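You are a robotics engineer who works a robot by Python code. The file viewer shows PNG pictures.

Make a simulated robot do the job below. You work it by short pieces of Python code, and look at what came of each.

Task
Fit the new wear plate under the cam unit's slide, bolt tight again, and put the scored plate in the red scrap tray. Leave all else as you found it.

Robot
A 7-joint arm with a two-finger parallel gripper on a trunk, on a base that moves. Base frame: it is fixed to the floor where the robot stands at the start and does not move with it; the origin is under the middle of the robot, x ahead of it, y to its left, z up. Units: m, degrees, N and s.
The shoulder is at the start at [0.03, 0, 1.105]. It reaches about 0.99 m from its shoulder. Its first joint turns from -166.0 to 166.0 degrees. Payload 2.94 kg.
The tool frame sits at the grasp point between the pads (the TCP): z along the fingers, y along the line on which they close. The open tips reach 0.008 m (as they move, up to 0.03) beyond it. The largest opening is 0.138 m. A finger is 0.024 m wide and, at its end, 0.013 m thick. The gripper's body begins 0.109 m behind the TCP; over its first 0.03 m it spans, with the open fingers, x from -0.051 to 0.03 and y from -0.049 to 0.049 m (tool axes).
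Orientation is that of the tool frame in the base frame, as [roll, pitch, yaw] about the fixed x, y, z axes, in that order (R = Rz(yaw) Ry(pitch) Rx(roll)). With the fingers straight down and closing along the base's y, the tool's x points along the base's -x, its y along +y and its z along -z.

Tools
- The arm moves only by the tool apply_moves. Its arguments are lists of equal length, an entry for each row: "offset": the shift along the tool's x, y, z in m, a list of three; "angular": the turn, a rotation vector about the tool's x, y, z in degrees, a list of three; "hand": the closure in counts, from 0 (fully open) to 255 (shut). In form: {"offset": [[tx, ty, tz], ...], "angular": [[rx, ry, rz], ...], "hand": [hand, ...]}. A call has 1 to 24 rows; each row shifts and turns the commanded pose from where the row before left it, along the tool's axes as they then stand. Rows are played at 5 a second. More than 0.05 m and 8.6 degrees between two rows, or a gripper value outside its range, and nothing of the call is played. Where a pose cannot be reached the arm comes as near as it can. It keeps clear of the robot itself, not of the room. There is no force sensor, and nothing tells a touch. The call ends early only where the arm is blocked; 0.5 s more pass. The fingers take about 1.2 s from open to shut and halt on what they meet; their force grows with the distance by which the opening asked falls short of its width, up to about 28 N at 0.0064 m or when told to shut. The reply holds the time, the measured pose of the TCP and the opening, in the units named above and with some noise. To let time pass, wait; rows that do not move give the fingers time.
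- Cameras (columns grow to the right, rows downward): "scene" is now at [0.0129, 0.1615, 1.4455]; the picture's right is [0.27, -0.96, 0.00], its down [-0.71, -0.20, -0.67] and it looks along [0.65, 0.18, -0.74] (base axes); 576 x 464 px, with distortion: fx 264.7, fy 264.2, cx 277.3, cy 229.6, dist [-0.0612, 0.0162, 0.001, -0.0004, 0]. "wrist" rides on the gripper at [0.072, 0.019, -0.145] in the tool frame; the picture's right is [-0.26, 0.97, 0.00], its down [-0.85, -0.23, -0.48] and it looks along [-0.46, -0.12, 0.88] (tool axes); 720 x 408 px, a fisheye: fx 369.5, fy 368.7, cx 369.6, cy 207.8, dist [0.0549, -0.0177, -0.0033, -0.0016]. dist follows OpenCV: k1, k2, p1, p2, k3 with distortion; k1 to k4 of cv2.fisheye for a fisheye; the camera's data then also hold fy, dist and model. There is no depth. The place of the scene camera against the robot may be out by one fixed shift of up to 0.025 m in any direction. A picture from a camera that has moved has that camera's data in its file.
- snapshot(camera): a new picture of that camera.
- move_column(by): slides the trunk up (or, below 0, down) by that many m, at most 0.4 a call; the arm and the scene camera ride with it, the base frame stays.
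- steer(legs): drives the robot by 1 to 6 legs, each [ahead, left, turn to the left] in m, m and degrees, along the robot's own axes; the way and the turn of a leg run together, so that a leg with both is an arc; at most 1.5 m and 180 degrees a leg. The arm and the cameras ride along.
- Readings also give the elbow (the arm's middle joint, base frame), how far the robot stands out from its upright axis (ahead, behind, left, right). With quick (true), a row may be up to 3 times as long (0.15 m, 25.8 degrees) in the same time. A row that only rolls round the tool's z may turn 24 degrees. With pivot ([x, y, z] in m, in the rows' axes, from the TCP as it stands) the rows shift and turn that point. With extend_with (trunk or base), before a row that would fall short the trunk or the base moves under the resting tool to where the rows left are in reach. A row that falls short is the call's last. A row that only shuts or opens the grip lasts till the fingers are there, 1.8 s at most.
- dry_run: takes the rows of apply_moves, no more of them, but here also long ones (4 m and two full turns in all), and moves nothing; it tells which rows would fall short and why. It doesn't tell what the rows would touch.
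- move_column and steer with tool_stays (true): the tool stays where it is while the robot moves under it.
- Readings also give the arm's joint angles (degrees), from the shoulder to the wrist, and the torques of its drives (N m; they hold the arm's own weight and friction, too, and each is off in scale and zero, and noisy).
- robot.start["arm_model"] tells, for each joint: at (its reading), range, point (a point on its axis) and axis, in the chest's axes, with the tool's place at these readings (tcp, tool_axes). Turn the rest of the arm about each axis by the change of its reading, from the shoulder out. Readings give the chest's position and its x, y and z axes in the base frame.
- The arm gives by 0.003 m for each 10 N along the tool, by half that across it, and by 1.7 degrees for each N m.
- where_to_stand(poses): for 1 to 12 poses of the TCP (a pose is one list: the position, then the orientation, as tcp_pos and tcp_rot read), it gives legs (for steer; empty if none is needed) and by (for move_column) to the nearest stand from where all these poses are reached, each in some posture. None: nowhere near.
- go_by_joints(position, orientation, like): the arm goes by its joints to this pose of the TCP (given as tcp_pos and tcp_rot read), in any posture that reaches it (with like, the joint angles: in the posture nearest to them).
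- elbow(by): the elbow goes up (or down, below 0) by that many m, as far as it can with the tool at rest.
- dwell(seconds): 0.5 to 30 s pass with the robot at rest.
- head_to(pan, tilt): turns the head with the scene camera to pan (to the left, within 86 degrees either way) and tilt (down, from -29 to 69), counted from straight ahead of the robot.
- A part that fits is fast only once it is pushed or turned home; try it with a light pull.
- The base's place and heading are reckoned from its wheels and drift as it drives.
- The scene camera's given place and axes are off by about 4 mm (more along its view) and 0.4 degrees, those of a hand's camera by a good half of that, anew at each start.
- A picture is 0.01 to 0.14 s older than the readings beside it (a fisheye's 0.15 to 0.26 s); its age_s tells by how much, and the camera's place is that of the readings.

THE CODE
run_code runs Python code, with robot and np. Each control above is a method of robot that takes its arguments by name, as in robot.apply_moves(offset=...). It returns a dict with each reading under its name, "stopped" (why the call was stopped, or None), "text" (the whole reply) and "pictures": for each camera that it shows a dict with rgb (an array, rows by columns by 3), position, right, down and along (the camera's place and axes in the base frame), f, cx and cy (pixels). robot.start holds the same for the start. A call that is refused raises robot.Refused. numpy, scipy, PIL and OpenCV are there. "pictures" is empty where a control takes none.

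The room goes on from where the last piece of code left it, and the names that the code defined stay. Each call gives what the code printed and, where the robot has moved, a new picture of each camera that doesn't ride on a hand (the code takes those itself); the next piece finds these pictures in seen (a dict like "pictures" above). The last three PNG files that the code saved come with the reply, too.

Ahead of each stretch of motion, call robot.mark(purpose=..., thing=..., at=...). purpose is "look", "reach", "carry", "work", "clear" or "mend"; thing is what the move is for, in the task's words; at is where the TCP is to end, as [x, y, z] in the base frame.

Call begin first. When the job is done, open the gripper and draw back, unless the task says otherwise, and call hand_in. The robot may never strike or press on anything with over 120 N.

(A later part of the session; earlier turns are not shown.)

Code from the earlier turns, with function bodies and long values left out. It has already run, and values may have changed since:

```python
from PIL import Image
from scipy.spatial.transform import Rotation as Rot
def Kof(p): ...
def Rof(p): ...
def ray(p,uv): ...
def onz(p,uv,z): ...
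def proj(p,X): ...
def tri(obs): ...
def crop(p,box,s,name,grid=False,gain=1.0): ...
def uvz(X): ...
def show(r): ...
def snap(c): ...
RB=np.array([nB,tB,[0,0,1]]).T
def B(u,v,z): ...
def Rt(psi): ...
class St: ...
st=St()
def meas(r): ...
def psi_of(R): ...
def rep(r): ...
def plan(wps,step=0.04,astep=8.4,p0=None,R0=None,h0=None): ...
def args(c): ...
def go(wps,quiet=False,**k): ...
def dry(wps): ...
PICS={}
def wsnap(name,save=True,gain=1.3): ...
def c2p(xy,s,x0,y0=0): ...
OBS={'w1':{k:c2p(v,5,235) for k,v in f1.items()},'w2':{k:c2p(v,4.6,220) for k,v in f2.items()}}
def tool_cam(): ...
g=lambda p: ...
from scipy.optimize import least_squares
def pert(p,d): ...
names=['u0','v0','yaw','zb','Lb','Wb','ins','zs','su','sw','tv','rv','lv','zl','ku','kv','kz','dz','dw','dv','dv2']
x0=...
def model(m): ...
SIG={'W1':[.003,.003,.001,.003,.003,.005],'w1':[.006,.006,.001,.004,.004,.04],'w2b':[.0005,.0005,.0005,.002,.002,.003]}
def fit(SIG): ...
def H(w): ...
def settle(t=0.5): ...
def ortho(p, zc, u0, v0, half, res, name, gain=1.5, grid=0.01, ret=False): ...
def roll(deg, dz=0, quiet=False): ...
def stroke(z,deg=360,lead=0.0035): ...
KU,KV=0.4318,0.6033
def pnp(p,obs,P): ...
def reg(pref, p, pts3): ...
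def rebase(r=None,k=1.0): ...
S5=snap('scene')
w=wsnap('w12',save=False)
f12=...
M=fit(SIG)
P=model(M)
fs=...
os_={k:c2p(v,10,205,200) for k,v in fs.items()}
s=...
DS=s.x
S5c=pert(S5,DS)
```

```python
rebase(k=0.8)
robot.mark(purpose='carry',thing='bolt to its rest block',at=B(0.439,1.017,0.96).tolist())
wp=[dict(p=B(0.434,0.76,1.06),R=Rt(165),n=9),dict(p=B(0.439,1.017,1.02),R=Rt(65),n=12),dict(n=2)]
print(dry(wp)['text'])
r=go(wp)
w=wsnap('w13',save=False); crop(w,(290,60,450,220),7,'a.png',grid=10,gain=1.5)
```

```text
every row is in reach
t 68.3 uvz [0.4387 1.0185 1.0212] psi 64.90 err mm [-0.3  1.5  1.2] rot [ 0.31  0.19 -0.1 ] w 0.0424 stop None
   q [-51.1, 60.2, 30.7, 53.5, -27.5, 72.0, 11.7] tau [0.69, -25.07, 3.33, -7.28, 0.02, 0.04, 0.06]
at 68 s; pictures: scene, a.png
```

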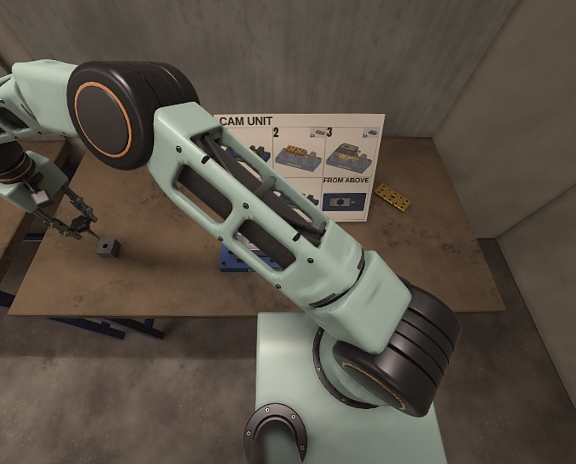

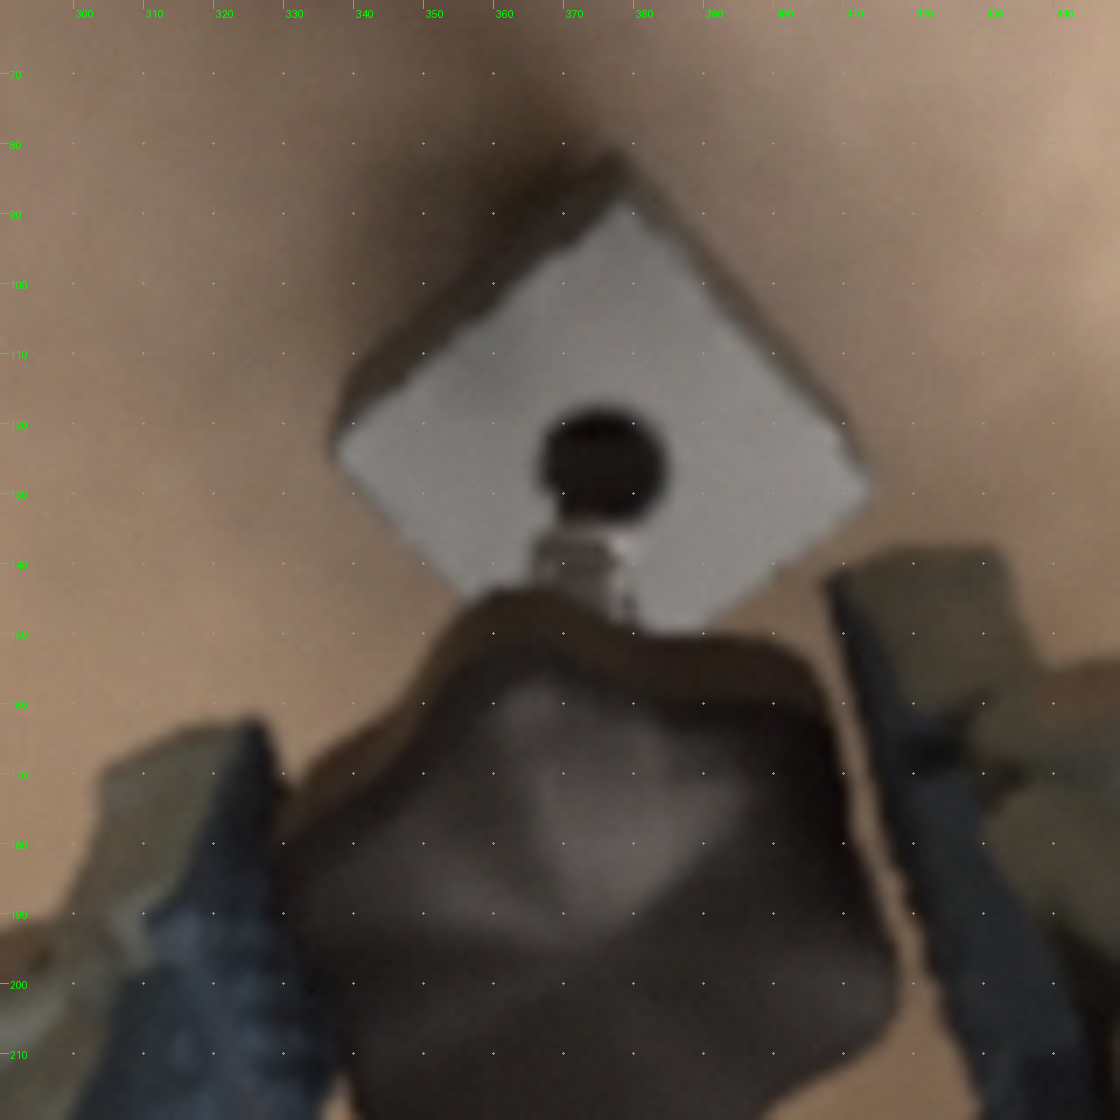

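```python
w=PICS['w13']; p_,R_=meas(st.r)
def intool(w,uv,zt,r=None):
    p_,R_=meas(r or st.r)
    d=R_.inv().apply(ray(w,uv)); o=R_.inv().apply(w['position']-p_)
    return o+d*((zt-o[2])/d[:,2])[:,None]
print('cam',R_.inv().apply(w['position']-p_))
for zt in (0.086,0.09,0.094): print('tip',intool(w,[(373.3,141.3),(365.7,141.3),(381.2,141.3)],zt))
for z in (0.892,0.896,0.90):
    c=uvz(onz(w,[c2p(a,7,290,60) for a in[(334,452),(625,197),(877,490),(603,467)]],z)); print(z,c[3],np.linalg.norm(c[0]-c[1]),np.linalg.norm(c[2]-c[1]))
print(tri([(w,(375.7,126.3)),(S5c,c2p((410,358),20,85,228))]), uvz(tri([(w,(375.7,126.3)),(S5c,c2p((410,358),20,85,228))])[0]))
print('tip world',uvz(p_+R_.apply(intool(w,[(373.3,141.3)],0.09)[0])),'tcp',uvz(p_))
```

```text
cam [ 0.0729  0.0188 -0.1454]
tip [[-0.0005  0.0011  0.086 ]
 [ 0.0007 -0.0037  0.086 ]
 [-0.0019  0.0061  0.086 ]]
tip [[-0.0018  0.0008  0.09  ]
 [-0.0005 -0.0041  0.09  ]
 [-0.0032  0.0059  0.09  ]]
tip [[-0.0031  0.0005  0.094 ]
 [-0.0017 -0.0045  0.094 ]
 [-0.0045  0.0056  0.094 ]]
0.892 [0.4371 1.023  0.892 ] 0.04215295588918465 0.04276842296072107
0.896 [0.4364 1.0221 0.896 ] 0.041538481313540494 0.042144976561876414
0.9 [0.4358 1.0212 0.9   ] 0.040924006737896416 0.04152153016303221
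(array([0.098 , 1.1081, 0.8912]), [array([-3. ,  0.3]), array([-0.7,  0.6])]) [[0.4392 1.022  0.8912]]
tip world [[0.4384 1.021  0.9312]] tcp [[0.4387 1.0185 1.0212]]
at 68 s; pictures: none, as the robot has not moved
```

```python
r=go([dict(p=st.p+B(-0.0013,0.0015,-0.028),n=2),dict(n=2)])
w=wsnap('w14',save=False); crop(w,(320,80,430,190),10,'a.png',grid=10,gain=1.8)
```

```text
t 69.3 uvz [0.4389 1.0202 0.9912] psi 65.10 err mm [ 1.2  1.7 -0.8] rot [0.27 0.1  0.1 ] w 0.0424 stop None
   q [-51.4, 62.4, 29.9, 54.1, -27.9, 69.3, 11.9] tau [0.76, -25.41, 3.36, -6.67, 0.07, -0.06, 0.05]
at 69 s; pictures: scene, a.png
```

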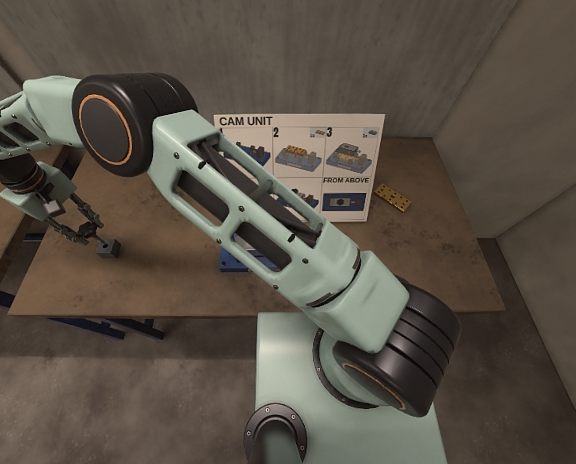

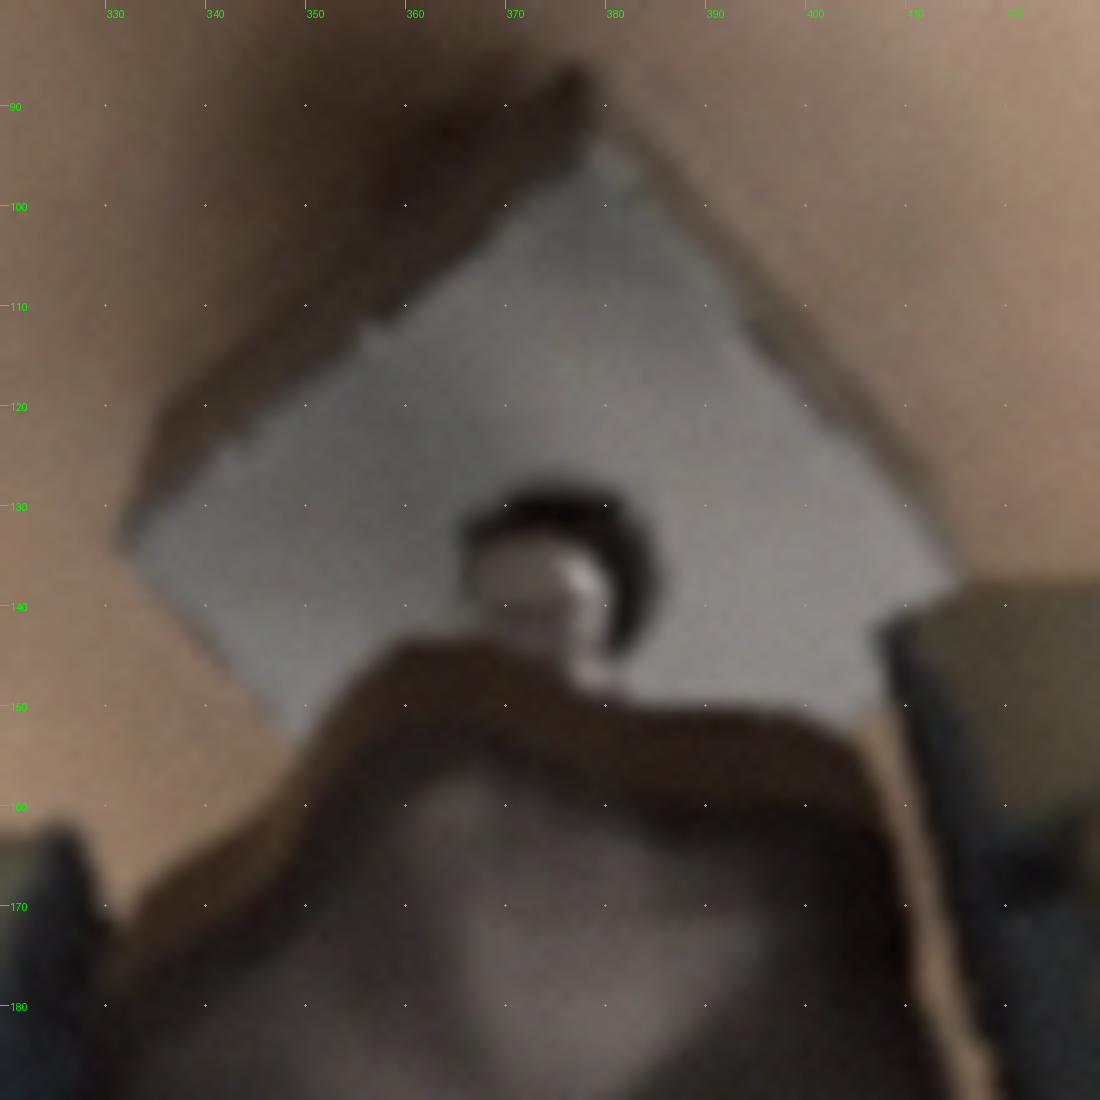

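```python
d=st.R.apply(np.array([-0.26,0.97,0])*0.0012); d[2]=0
r=go([dict(p=st.p+d+B(0,0,-0.005),n=1),dict(p=st.p+d+B(0,0,-0.034),n=4)])
w=wsnap('w15',save=False); crop(w,(290,60,450,260),5,'a.png',grid=10,gain=1.8)
```

```text
t 70.5 uvz [0.4385 1.0202 0.9585] psi 64.90 err mm [1.7 0.9 0.5] rot [ 0.23 -0.22 -0.1 ] w 0.0424 stop None
   q [-51.4, 64.8, 30.2, 55.1, -29.9, 66.3, 13.2] tau [-0.18, -24.14, 2.99, -5.8, 0.25, 0.85, 0.06]
at 71 s; pictures: scene, a.png
```

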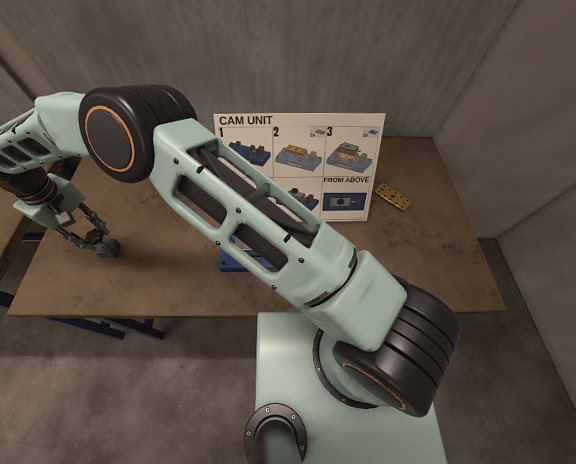

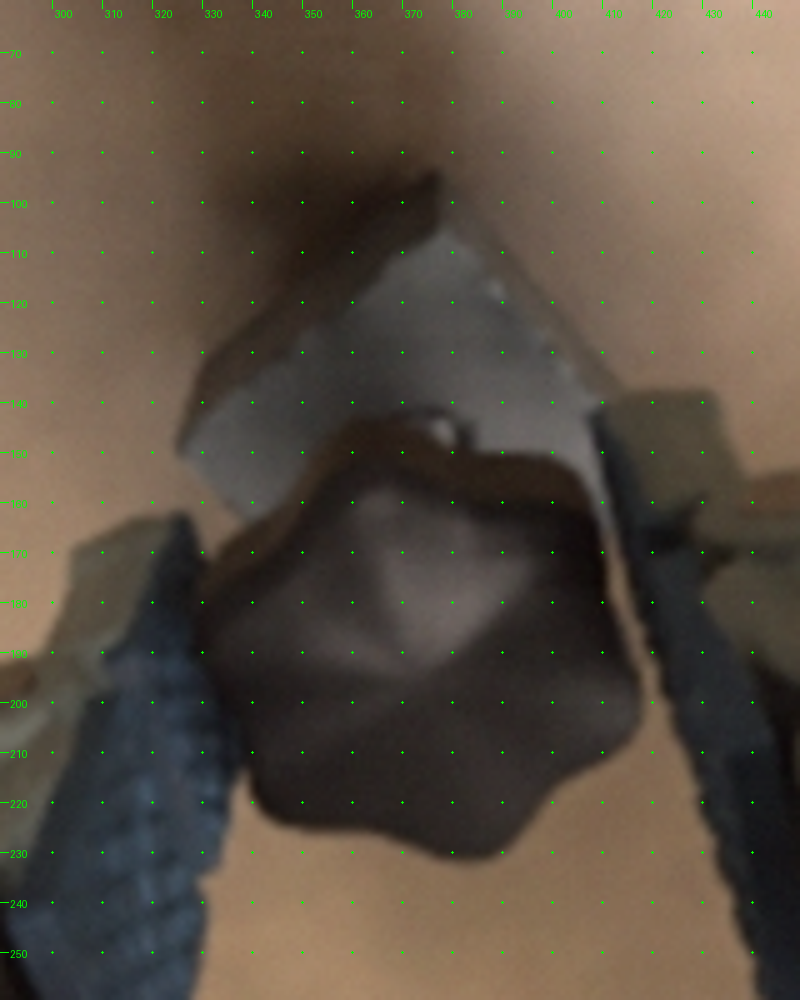

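```python
r=go([dict(p=st.p+B(0,0,-0.003),n=1),dict(n=1)])
```

```text
t 71.0 uvz [0.4371 1.0196 0.9553] psi 65.00 err mm [0.3 0.3 0.3] rot [ 0.05 -0.13 -0.  ] w 0.0424 stop None
   q [-51.6, 65.2, 30.1, 54.6, -29.9, 66.5, 13.2] tau [-0.81, -24.24, 3.48, -6.14, 0.34, 0.49, 0.03]
at 71 s; pictures: scene
```

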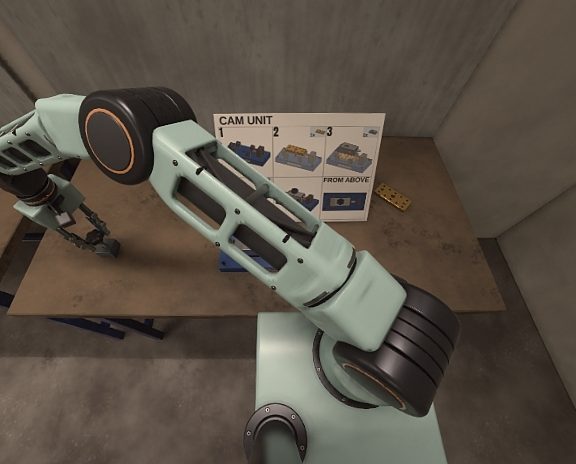

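```python
r=go([dict(p=st.p+B(0,0,-0.003),n=1),dict(n=1)])
BOLT_REST=(st.p.copy(),st.R,meas(r))
robot.mark(purpose='clear',thing='bolt in its rest block',at=(st.p+[0,0,0.06]).tolist())
r=go([dict(h=H(0.07),n=1),dict(p=st.p+B(0,0,0.055),n=2)])
w=wsnap('w16',save=False); crop(w,(290,60,450,260),4,'b.png',grid=10,gain=1.8)
robot.mark(purpose='reach',thing='slide of the cam unit',at=B(0.432,0.601,0.934).tolist())
r=go([dict(p=B(0.434,0.68,1.02),R=Rt(85),n=9),dict(p=B(0.432,0.601,1.0),R=Rt(90),n=3),dict(n=2)])
w=wsnap('w17',save=False); crop(w,(220,0,520,280),4.4,'a.png',grid=20,gain=1.5)
```

```text
t 71.7 uvz [0.4372 1.0214 0.9525] psi 65.10 err mm [0.4 2.1 0.5] rot [-0.04 -0.09  0.1 ] w 0.0424 stop None
   q [-51.7, 65.6, 30.0, 54.3, -29.9, 66.4, 13.1] tau [0.48, -25.44, 3.18, -6.42, 0.12, 0.17, 0.02]
t 73.2 uvz [0.437  1.0201 1.0102] psi 65.10 err mm [0.2 0.8 3.2] rot [ 0.05 -0.13  0.1 ] w 0.0701 stop None
   q [-51.5, 61.3, 30.8, 53.2, -28.3, 71.5, 12.2] tau [0.19, -23.5, 2.77, -6.9, 0.07, 0.09, 0.14]
t 76.2 uvz [0.4328 0.6026 0.9996] psi 89.90 err mm [ 0.8  1.6 -0.4] rot [-0.1  0.1 -0.1] w 0.0701 stop None
   q [6.5, 19.8, 43.5, 134.5, -25.1, 33.5, -33.3] tau [0.31, -9.41, 1.5, -4.59, -0.06, 0.14, 0.09]
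at 76 s; pictures: scene, b.png, a.png
```

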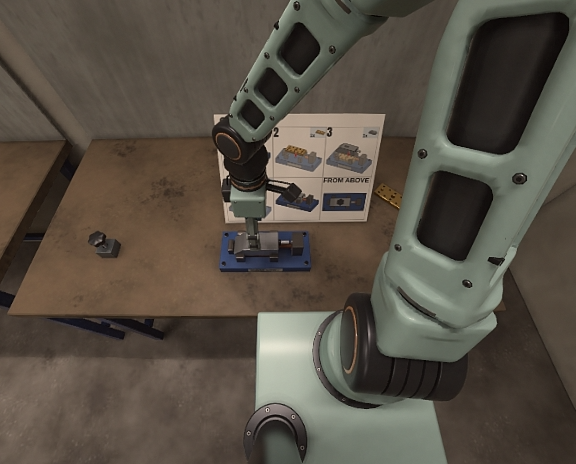

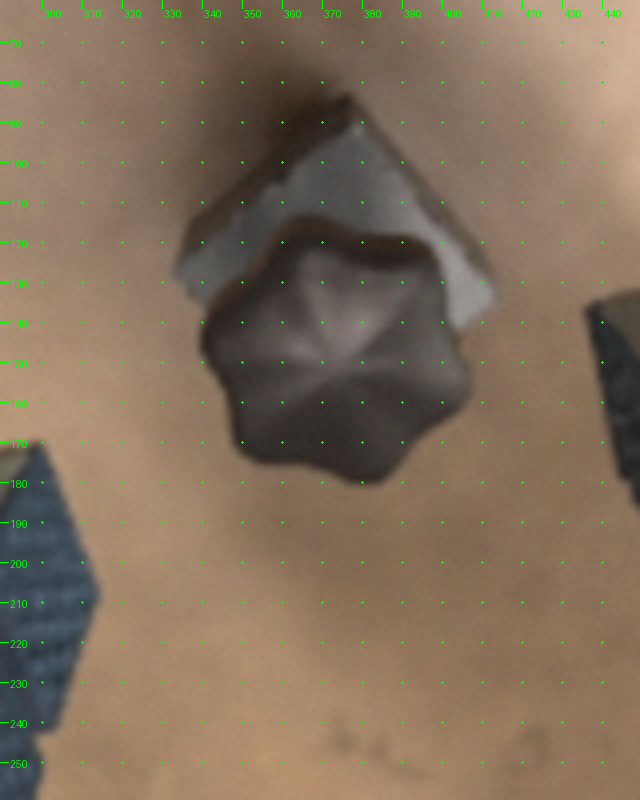

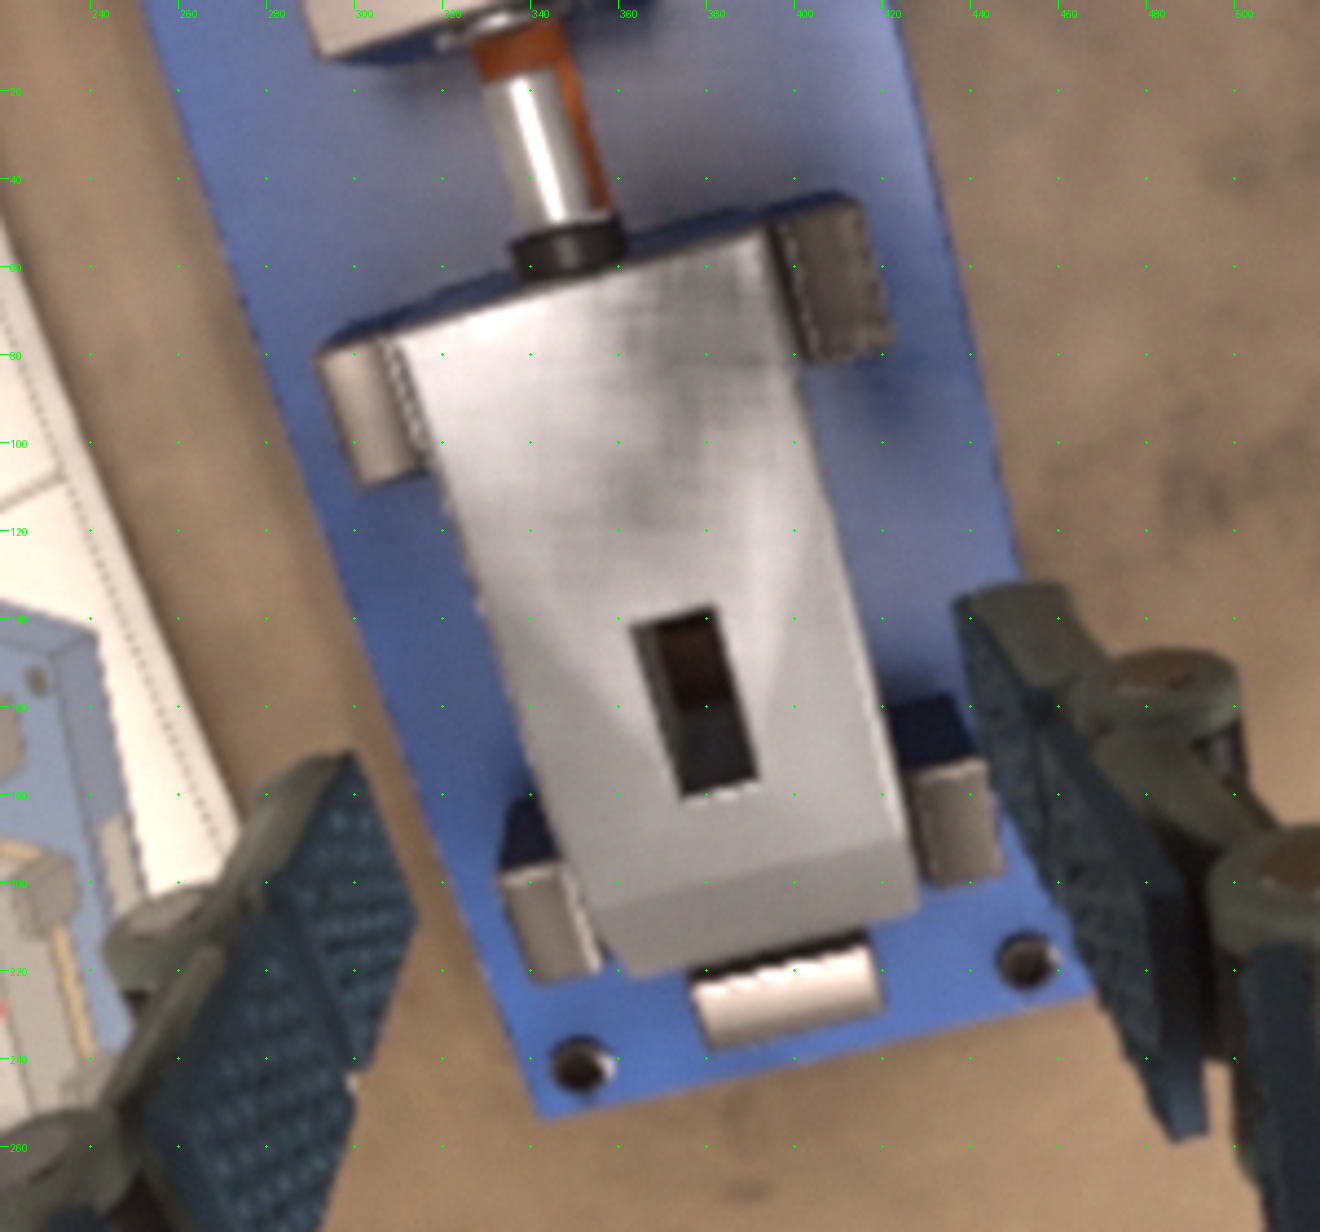

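```python
f17={'cBL':(540,1122),'sBL':(581,1065),'sFL':(1026,961),'tBR':(396,339),'tFR':(768,231),'rB':(585,911),'rF':(904,834),'lB':(630,978),'lF':(920,909),'dB':(325,58)}
OBS['w17']={k:c2p(v,4.4,220) for k,v in f17.items()}
SIG={'W1':[.003,.003,.001,.003,.003,.005],'w1':[.004,.004,.001,.003,.003,.02]}
for c in('w2b','w3','w12','w17'): SIG[c]=[.0007,.0007,.0007,.002,.002,.003]
def mount(p,m):
    Rc=Rof(p); return pert(p,np.r_[Rc@m[:3],Rc@m[3:]])
def fit2(SIG):
    cams=list(SIG); N=len(names)
    def res(x):
        m=dict(zip(names,x)); P=model(m); mt=x[N:N+6]; out=list(mt/np.array([.002,.002,.0025,.003,.003,.003]))
        for j,c in enumerate(cams):
            d=x[N+6+6*j:][:6]; q=pert(mount(PICS[c],mt),d); out+=list(d/np.array(SIG[c]))
            ks=[k for k in OBS[c] if k in P]
            out+=list(((proj(q,[P[k] for k in ks])-np.array([OBS[c][k] for k in ks]))/0.5).ravel())
        return np.array(out)
    s=least_squares(res,np.r_[[x0[k] for k in names],np.zeros(6+6*len(cams))],x_scale=0.001)
    sd=np.sqrt(np.diag(np.linalg.inv(s.jac.T@s.jac)))
    print({k:(round(float(v),4),round(float(e),4)) for k,v,e in zip(names,s.x,sd)}); print(s.x[N:].reshape(-1,6),sd[N:N+6]); print('rms',np.sqrt(np.mean(s.fun**2)))
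    for j,c in enumerate(cams): PICS[c+'f']=pert(mount(PICS[c],s.x[N:N+6]),s.x[N+6+6*j:][:6])
    return dict(zip(names,s.x)),s.x[N:N+6]
M,MT=fit2(SIG); P=model(M)
print({k:uvz(v)[0].round(4).tolist() for k,v in P.items() if k in('knob','tFR','tBR','lF','lB')})
a=ortho(PICS['w17f'],0.915,0.432,0.59,(0.05,0.11),0.00016,None); b=ortho(PICS['w12f'],0.915,0.432,0.59,(0.05,0.11),0.00016,None)
Image.fromarray(np.vstack([a,b])).save('a.png')
```

```text
{'u0': (0.4306, 0.0005), 'v0': (0.584, 0.0005), 'yaw': (0.0007, 0.0033), 'zb': (0.8884, 0.0036), 'Lb': (0.1188, 0.0012), 'Wb': (0.0542, 0.0005), 'ins': (0.0112, 0.0002), 'zs': (0.9335, 0.0032), 'su': (-0.0001, 0.0001), 'sw': (0.0242, 0.0002), 'tv': (-0.034, 0.0004), 'rv': (0.0536, 0.0005), 'lv': (0.079, 0.0008), 'zl': (0.9114, 0.0034), 'ku': (-0.0002, 0.0003), 'kv': (0.0209, 0.0004), 'kz': (0.9634, 0.0031), 'dz': (0.9397, 0.0032), 'dw': (0.0212, 0.0003), 'dv': (-0.0701, 0.0007), 'dv2': (-0.0967, 0.001)}
[[-0.0016 -0.0005 -0.0004 -0.0012 -0.0017 -0.0008]
 [-0.0025  0.0016 -0.0003 -0.0017  0.0003 -0.0003]
 [ 0.0003  0.0005 -0.0007  0.0015 -0.0006  0.0012]
 [ 0.     -0.      0.0001 -0.0001  0.0002 -0.0019]
 [ 0.0002 -0.0003  0.0004 -0.0015 -0.0003 -0.0003]
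 [-0.0003  0.0002  0.0008  0.0012  0.0014 -0.0002]
 [ 0.0002 -0.     -0.0008 -0.0002  0.0003  0.0024]] [0.0006 0.0013 0.0021 0.002  0.0019 0.0027]
rms 0.9585731318271924
{'tFR': [0.4062, 0.5501, 0.9335], 'tBR': [0.4547, 0.5501, 0.9335], 'lF': [0.4061, 0.663, 0.9114], 'lB': [0.4546, 0.6631, 0.9114], 'knob': [0.4303, 0.6049, 0.9634]}
at 76 s; pictures: a.png
```

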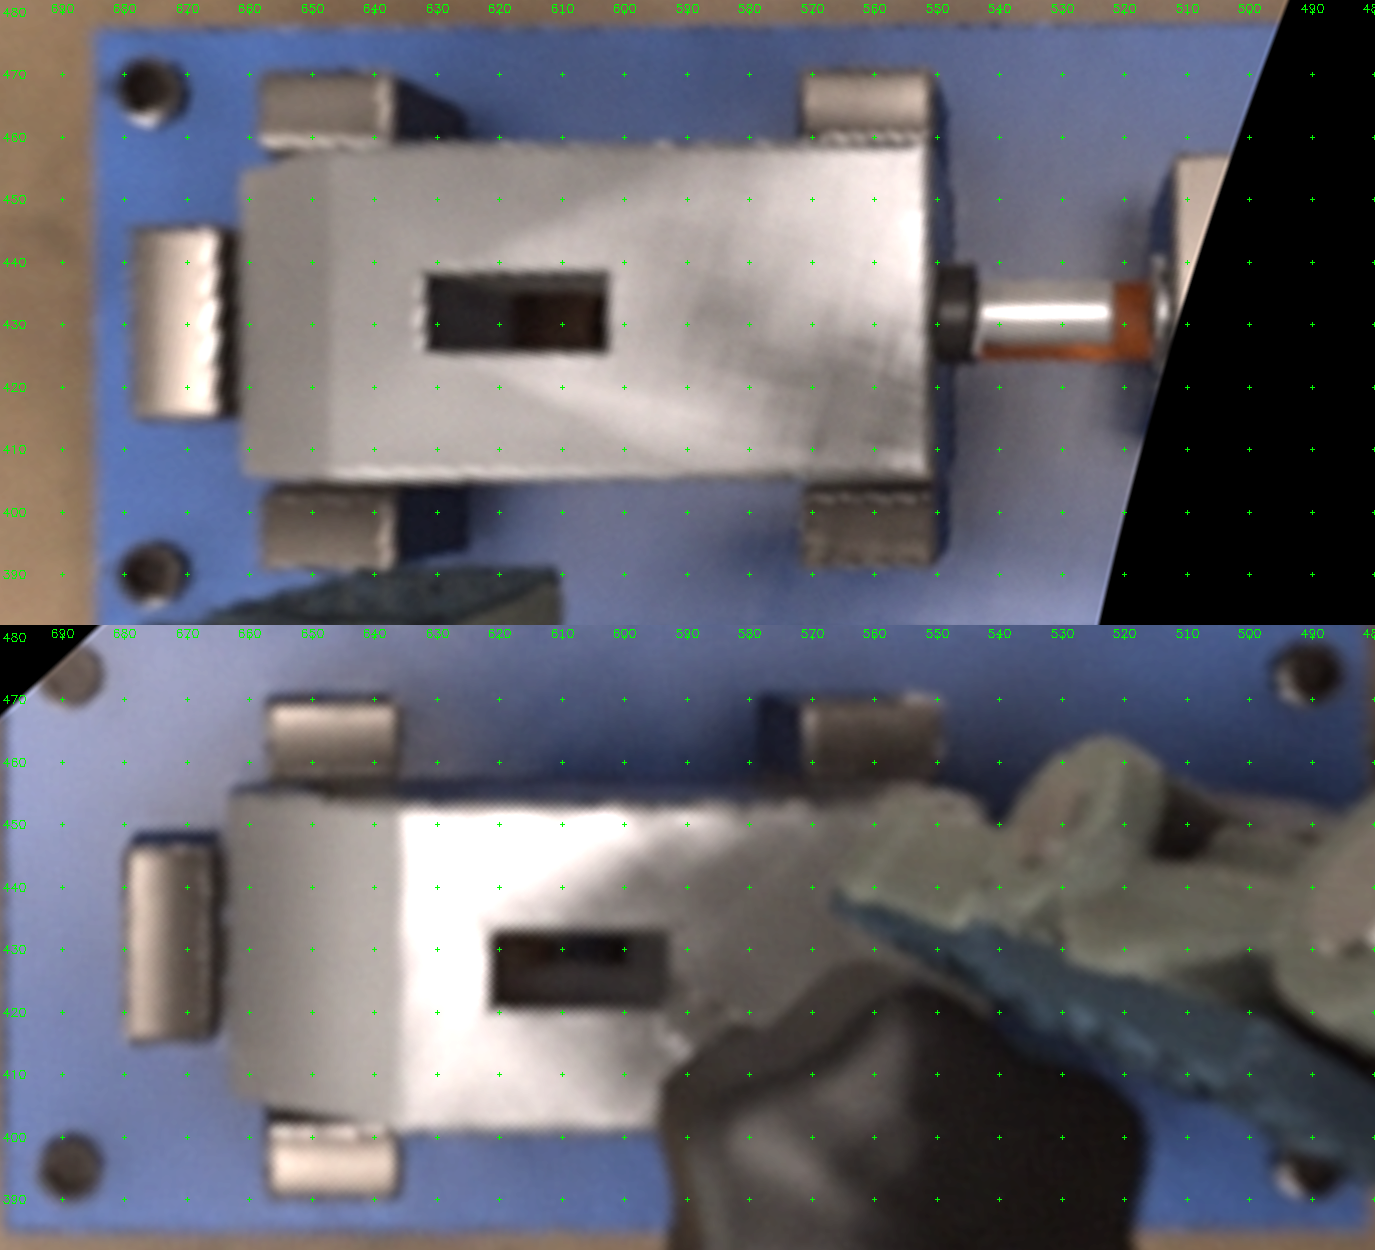

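```python
rebase(k=0.7)
r=go([dict(p=B(0.4305,0.602,0.965),R=Rt(90),n=1),dict(p=B(0.4305,0.602,0.935),n=2),dict(h=255,n=1)])
SLIDE_HOME=(st.p.copy(),st.R,meas(r))
w=wsnap('w18',save=False); crop(w,(220,0,560,320),3.5,'b.png',grid=20,gain=1.5)
robot.mark(purpose='carry',thing='slide of the cam unit',at=B(0.4305,0.602,0.985).tolist())
r=go([dict(p=st.p+B(0,0,0.01),n=2),dict(p=st.p+B(0,0,0.06),n=3)])
w=wsnap('w19',save=False); crop(w,(220,0,560,320),3.5,'a.png',grid=20,gain=1.5)
```

```text
t 78.1 uvz [0.43   0.6025 0.9352] psi 89.90 err mm [-0.5  0.5  0.2] rot [-0.1  0.  -0.1] w 0.0502 stop None
   q [-5.1, 29.2, 30.8, 135.6, -38.6, 23.7, -20.9] tau [-0.49, -12.14, 1.75, -2.73, -0.01, -0.04, 0.25]
t 79.6 uvz [0.4304 0.6016 0.9965] psi 89.90 err mm [-0.1 -0.4  1.5] rot [-0.1  0.1 -0.1] w 0.0502 stop None
   q [5.9, 20.0, 42.9, 135.1, -25.6, 32.7, -32.7] tau [0.19, -13.59, 2.4, -7.39, -0.03, 0.05, 0.13]
at 80 s; pictures: scene, b.png, a.png
```

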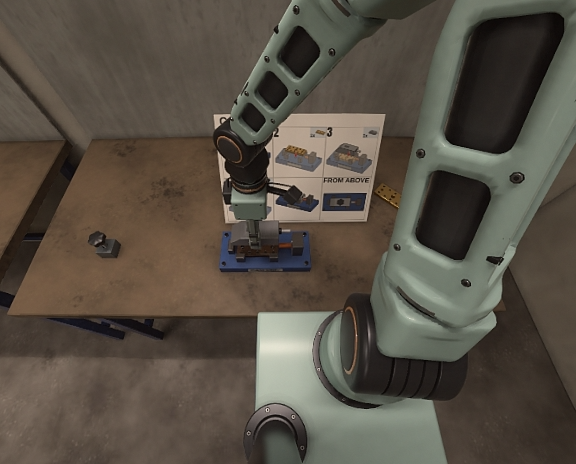

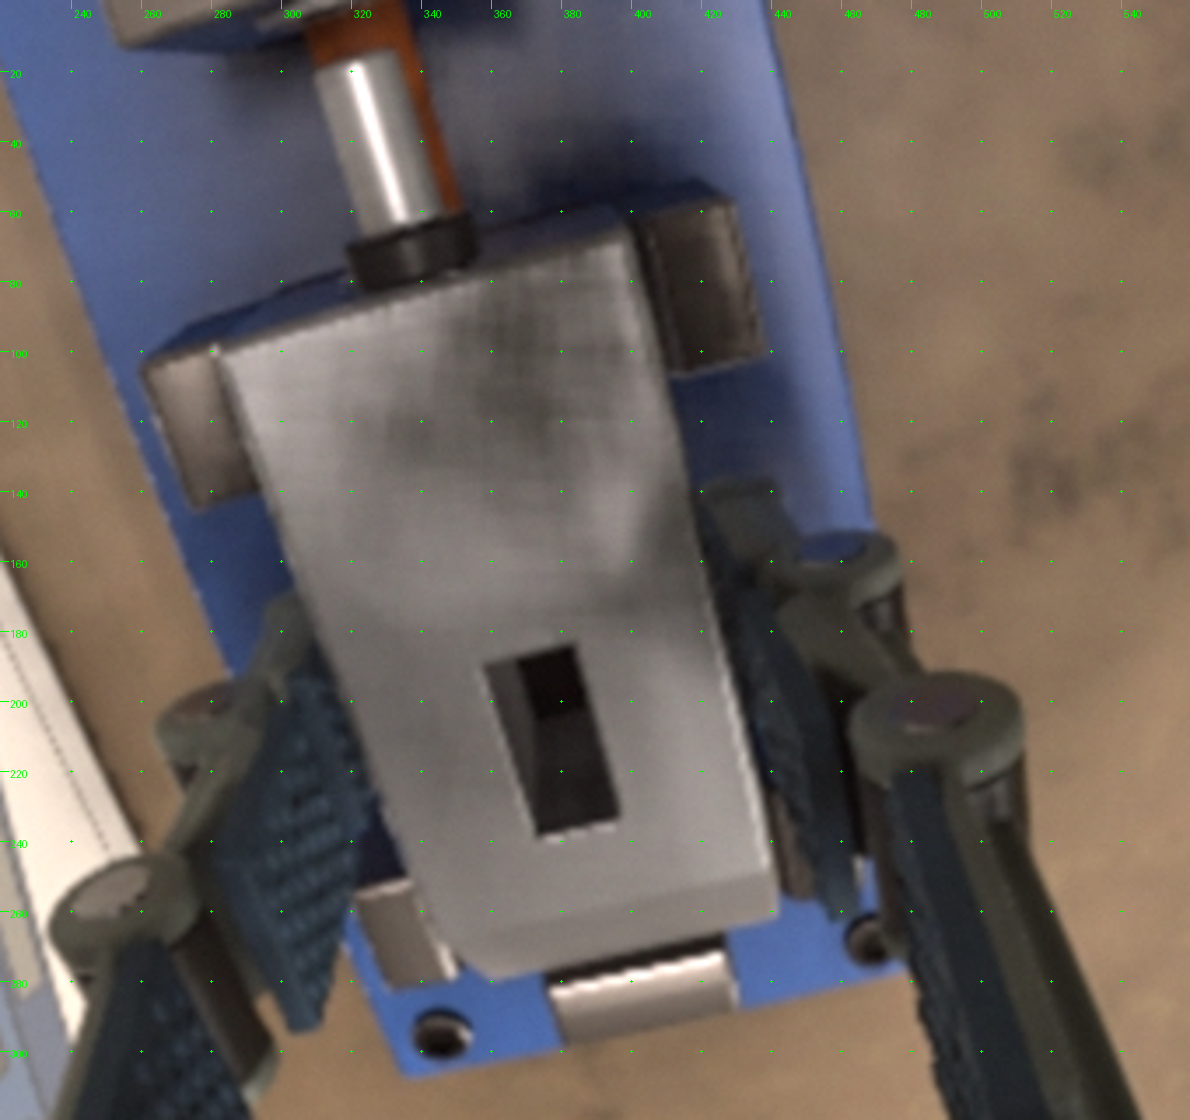

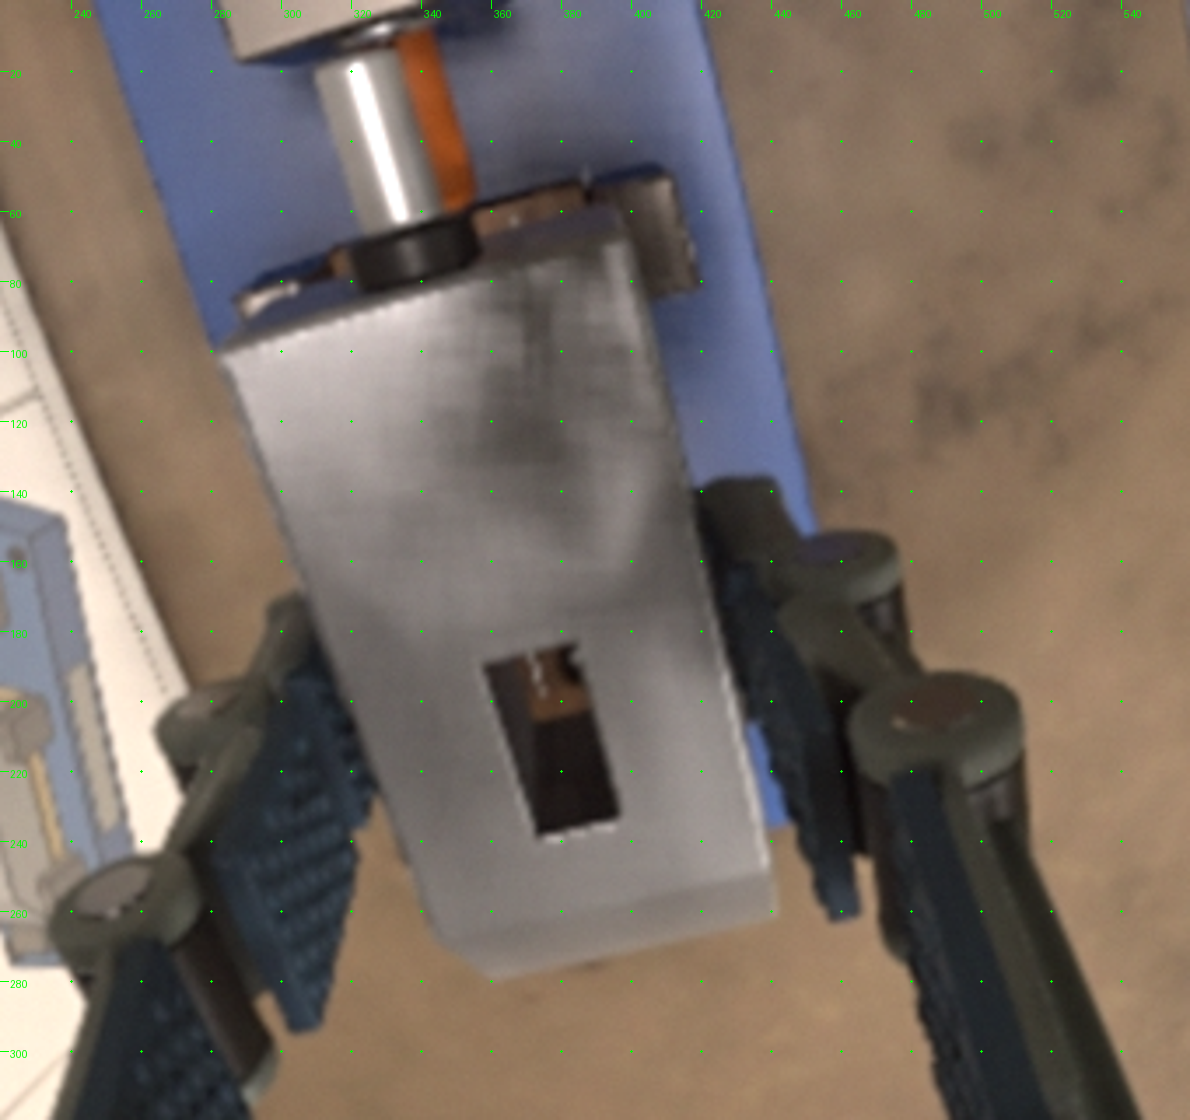

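```python
robot.mark(purpose='carry',thing='slide of the cam unit',at=B(0.43,0.82,0.90).tolist())
r=go([dict(p=B(0.43,0.76,0.99),n=5),dict(p=B(0.43,0.81,0.965),n=2),dict(p=B(0.43,0.82,0.93),n=2),dict(p=B(0.43,0.82,0.907),n=2)])
for i in range(5):
    r=go([dict(p=st.p+B(0,0,-0.004),n=1)])
    if meas(r)[0][2]-st.p[2]>0.0028: break
S6=snap('scene'); crop(S6,(150,200,325,290),7,'a.png',grid=10,gain=1.5)
```

```text
t 82.1 uvz [0.4284 0.8195 0.9192] psi 89.90 err mm [-1.6 -0.5 12.2] rot [ 0.3 -0.2 -0.1] w 0.0002 stop None
   q [-30.4, 46.9, 32.4, 105.1, -38.2, 39.2, -4.6] tau [0.25, -6.2, 0.66, -0.71, -0.18, -1.37, -0.01]
t 82.5 uvz [0.4284 0.8196 0.9192] psi 89.90 err mm [-1.6 -0.4 16.2] rot [ 0.3 -0.2 -0.1] w 0.0002 stop None
   q [-30.4, 47.0, 32.4, 104.9, -38.2, 39.3, -4.7] tau [-0.77, -2.3, -0.86, -0.3, -0.34, -1.71, 0.09]
at 83 s; pictures: scene, a.png
```

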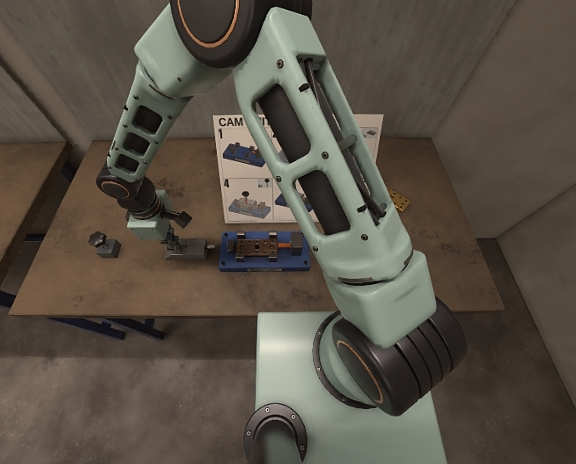

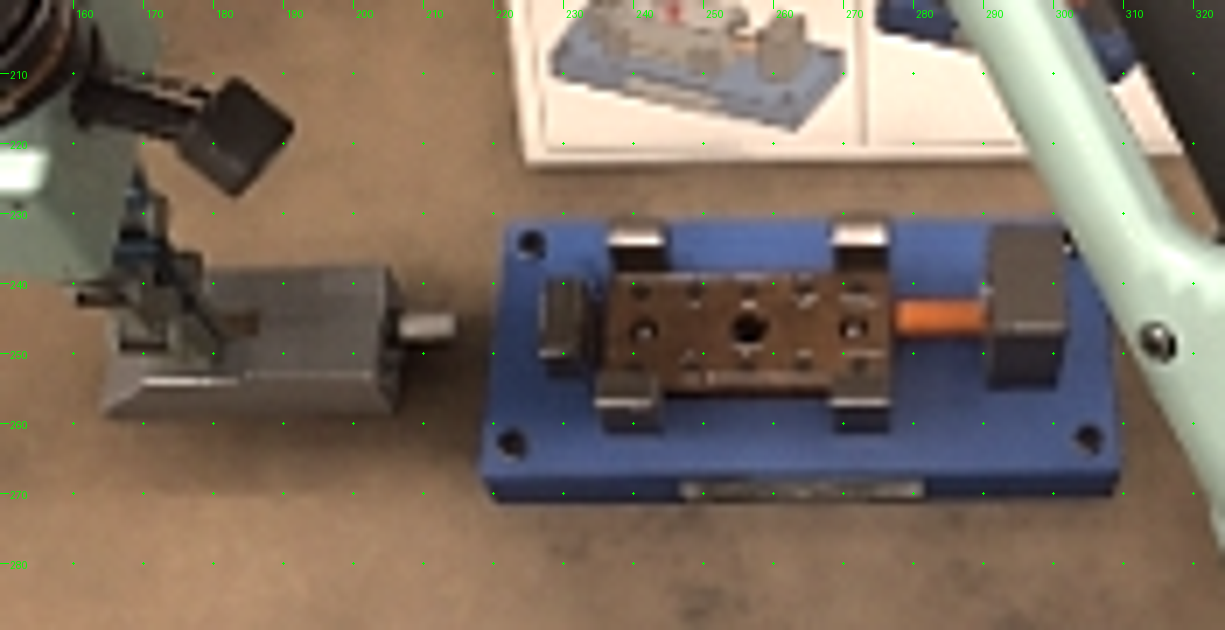

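```python
w=wsnap('w20',save=False); crop(w,(200,0,560,360),3,'b.png',grid=20,gain=1.5)
robot.mark(purpose='mend',thing='slide of the cam unit (lift off it)',at=B(0.43,0.80,0.985).tolist())
r=go([dict(p=B(0.43,0.82,0.945),n=2),dict(p=B(0.43,0.80,0.99),h=H(0.07),n=3),dict(n=2)])
w=wsnap('w21',save=False); crop(w,(200,0,560,360),3,'a.png',grid=20,gain=1.5)
```

```text
t 84.1 uvz [0.4294 0.7973 0.9911] psi 89.70 err mm [-0.6 -2.7  1.1] rot [ 0.1 -0.2 -0.3] w 0.0698 stop None
   q [-24.0, 37.0, 38.1, 108.9, -31.8, 45.1, -10.1] tau [0.34, -15.37, 3.31, -5.64, 0.09, 0.05, 0.07]
at 84 s; pictures: scene, b.png, a.png
```

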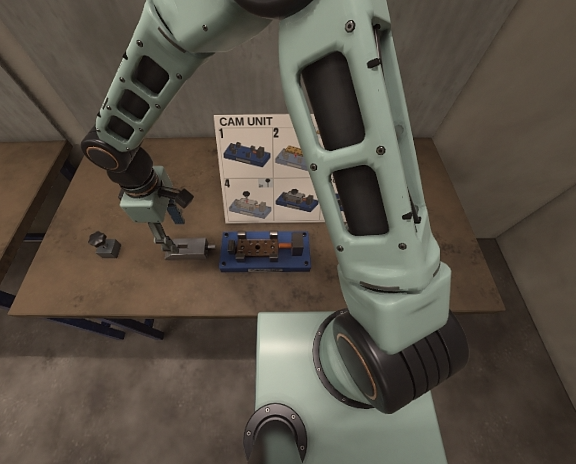

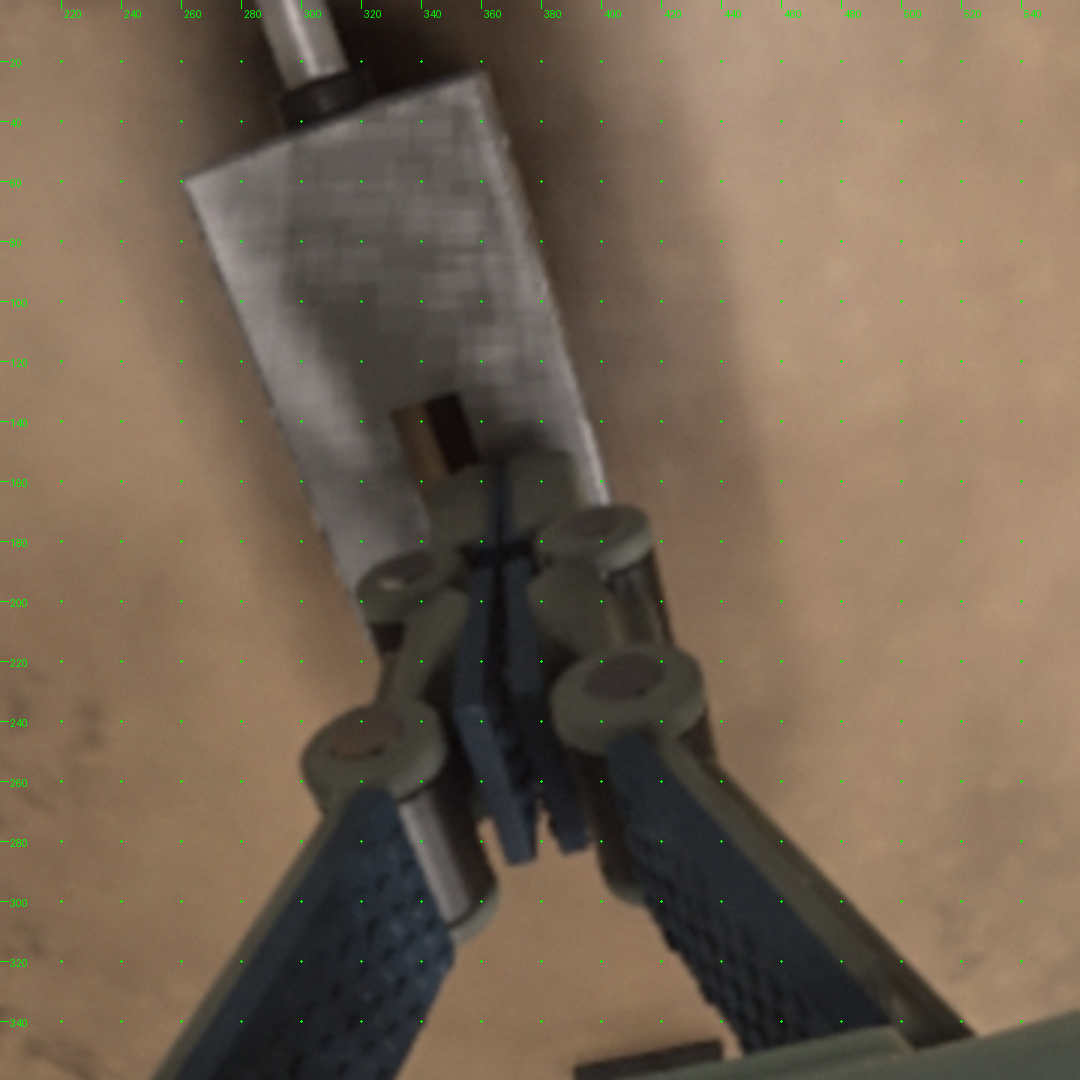

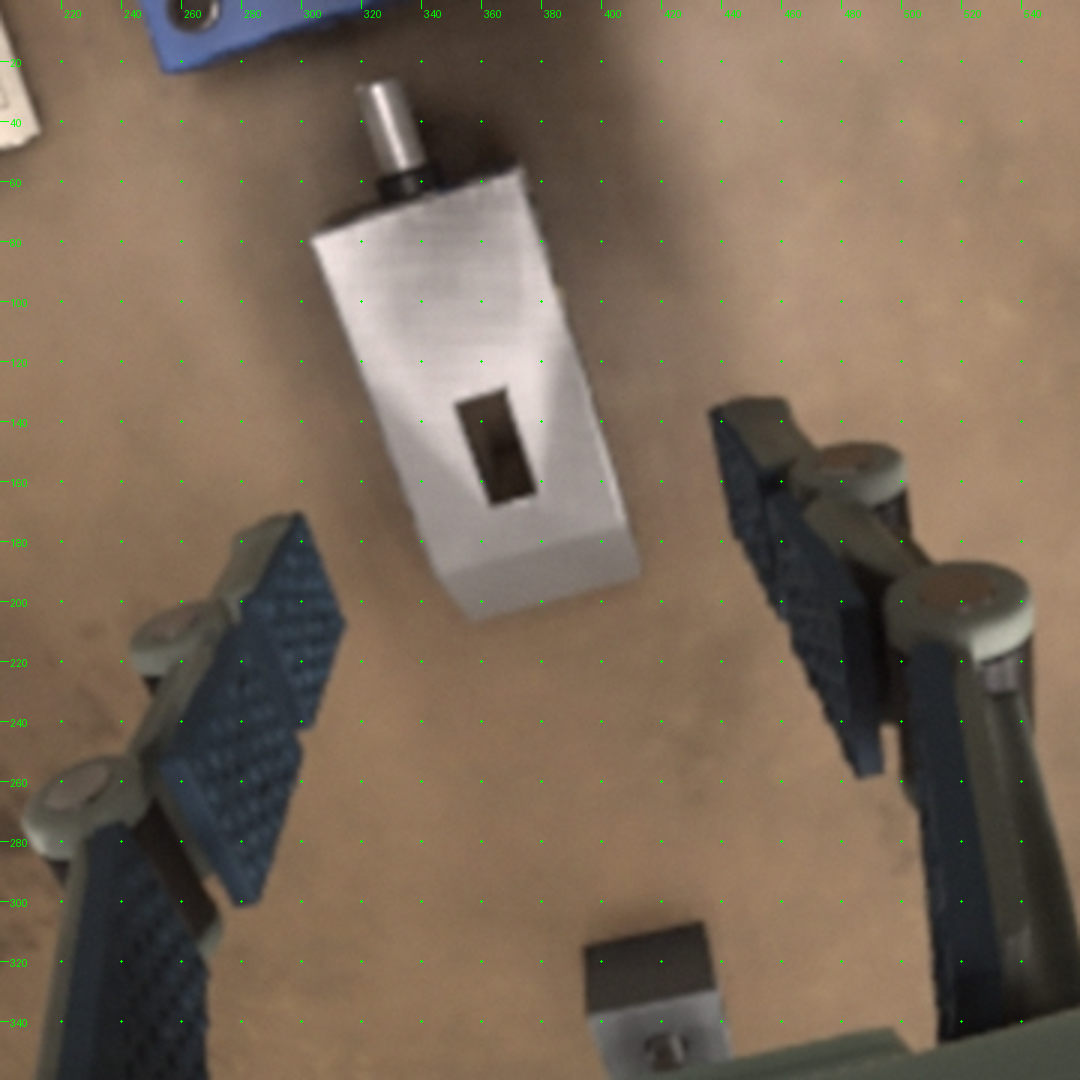

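```python
CAMT=np.array([0.0718,0.0186,-0.1449]); 
al=np.array([-0.4593,-0.1246,0.8795]); rt=np.array([-0.2622,0.965,0.0]); al/=np.linalg.norm(al); rt-=al*(rt@al); rt/=np.linalg.norm(rt)
TC=dict(PICS['w21']); TC.update(position=CAMT,right=rt,along=al,down=np.cross(al,rt)); TCm=mount(TC,MT)
print(TCm['position'],TCm['along'])
def tool_on(uv,ax,val,c=TCm):
    d=ray(c,uv)[0]; o=c['position']; return o+d*(val-o[ax])/d[ax]
for nm,w_,L,Rr in [('open',0.1379,(230,203),(516,133)),('w2',0.0788,c2p((330,800),4.6,220),c2p((1043,625),4.6,220)),('w21',0.07,c2p((302,513),3,200),c2p((708,410),3,200)),('w3',0.062,c2p((392,607),3.6,200),c2p((825,497),3.6,200)),('w12',0.0424,c2p((382,488),3,200),c2p((625,430),3,200)),('w20',0.0,c2p((500,462),3,200),c2p((500,462),3,200))]:
    print(nm,tool_on(L,0,0.012),tool_on(Rr,0,0.012),tool_on(L,1,-w_/2) if w_ else '')
# slide top seen in the contact picture
for z in (0.018,0.022,0.026,0.03):
    a=tool_on(c2p((183,181),3,200),2,z); b=tool_on(c2p((485,70),3,200),2,z); print(z,a,b,np.linalg.norm(a-b))
a=[c2p(x,3.5,220) for x in[(222,353),(625,233),(440,936),(772,868)]]
for z in (0,0.002,0.004,0.006):
    q=[tool_on(x,2,z) for x in a]; print('w18',z,np.linalg.norm(q[0]-q[1]),np.linalg.norm(q[0]-q[2]),np.mean(q,0))
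w=mount(PICS['w21'],MT)
for z in (0.895,0.9,0.905):
    q=uvz(onz(w,[c2p(x,3,200) for x in[(311,238),(524,168),(436,573),(629,520)]],z)); print(z,q[:,:2].round(4).tolist(),np.linalg.norm(q[0]-q[1]),np.linalg.norm(q[0]-q[2]))
```

```text
[ 0.0728  0.0172 -0.145 ] [-0.4598 -0.1265  0.8789]
open [ 0.012  -0.0715  0.0109] [0.012  0.0687 0.0091] [ 0.0138 -0.0689  0.0064]
w2 [ 0.012  -0.0417  0.0289] [0.012  0.0392 0.027 ] [ 0.0143 -0.0394  0.0222]
w21 [ 0.012  -0.0368  0.0297] [0.012  0.0341 0.0295] [ 0.014  -0.035   0.0238]
w3 [ 0.012  -0.0323  0.0299] [0.012  0.0307 0.0298] [ 0.0136 -0.031   0.0254]
w12 [ 0.012  -0.0224  0.0315] [0.012  0.02   0.0295] [ 0.0138 -0.0212  0.0261]
w20 [ 0.012  -0.0014  0.0291] [ 0.012  -0.0014  0.0291] 
0.018 [ 0.0713 -0.033   0.018 ] [0.0736 0.0135 0.018 ] 0.04652749204766826
0.022 [ 0.0713 -0.0342  0.022 ] [0.0736 0.0134 0.022 ] 0.04766902508718461
0.026 [ 0.0713 -0.0355  0.026 ] [0.0736 0.0133 0.026 ] 0.04881055812670096
0.03 [ 0.0712 -0.0367  0.03  ] [0.0736 0.0132 0.03  ] 0.049952091166217315
w18 0 0.04735978457951669 0.08523928965567758 [ 0.0105 -0.0005  0.    ]
w18 0.002 0.04801286483810127 0.08641471935461191 [ 0.0097 -0.0007  0.002 ]
w18 0.004 0.048665945096685856 0.08759014905354624 [ 0.0088 -0.001   0.004 ]
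w18 0.006 0.04931902535527045 0.08876557875248059 [ 0.008  -0.0012  0.006 ]
0.895 [[0.4629, 0.7492], [0.4146, 0.7475], [0.4601, 0.8343], [0.4118, 0.8329]] 0.048354581575980264 0.08511978988172662
0.9 [[0.4619, 0.7488], [0.4145, 0.747], [0.4591, 0.8321], [0.4118, 0.8307]] 0.047355683033616036 0.08336140357647831
0.905 [[0.4608, 0.7483], [0.4144, 0.7466], [0.4581, 0.8298], [0.4117, 0.8285]] 0.04635678449125164 0.08160301727122987
at 84 s; pictures: none, as the robot has not moved
```

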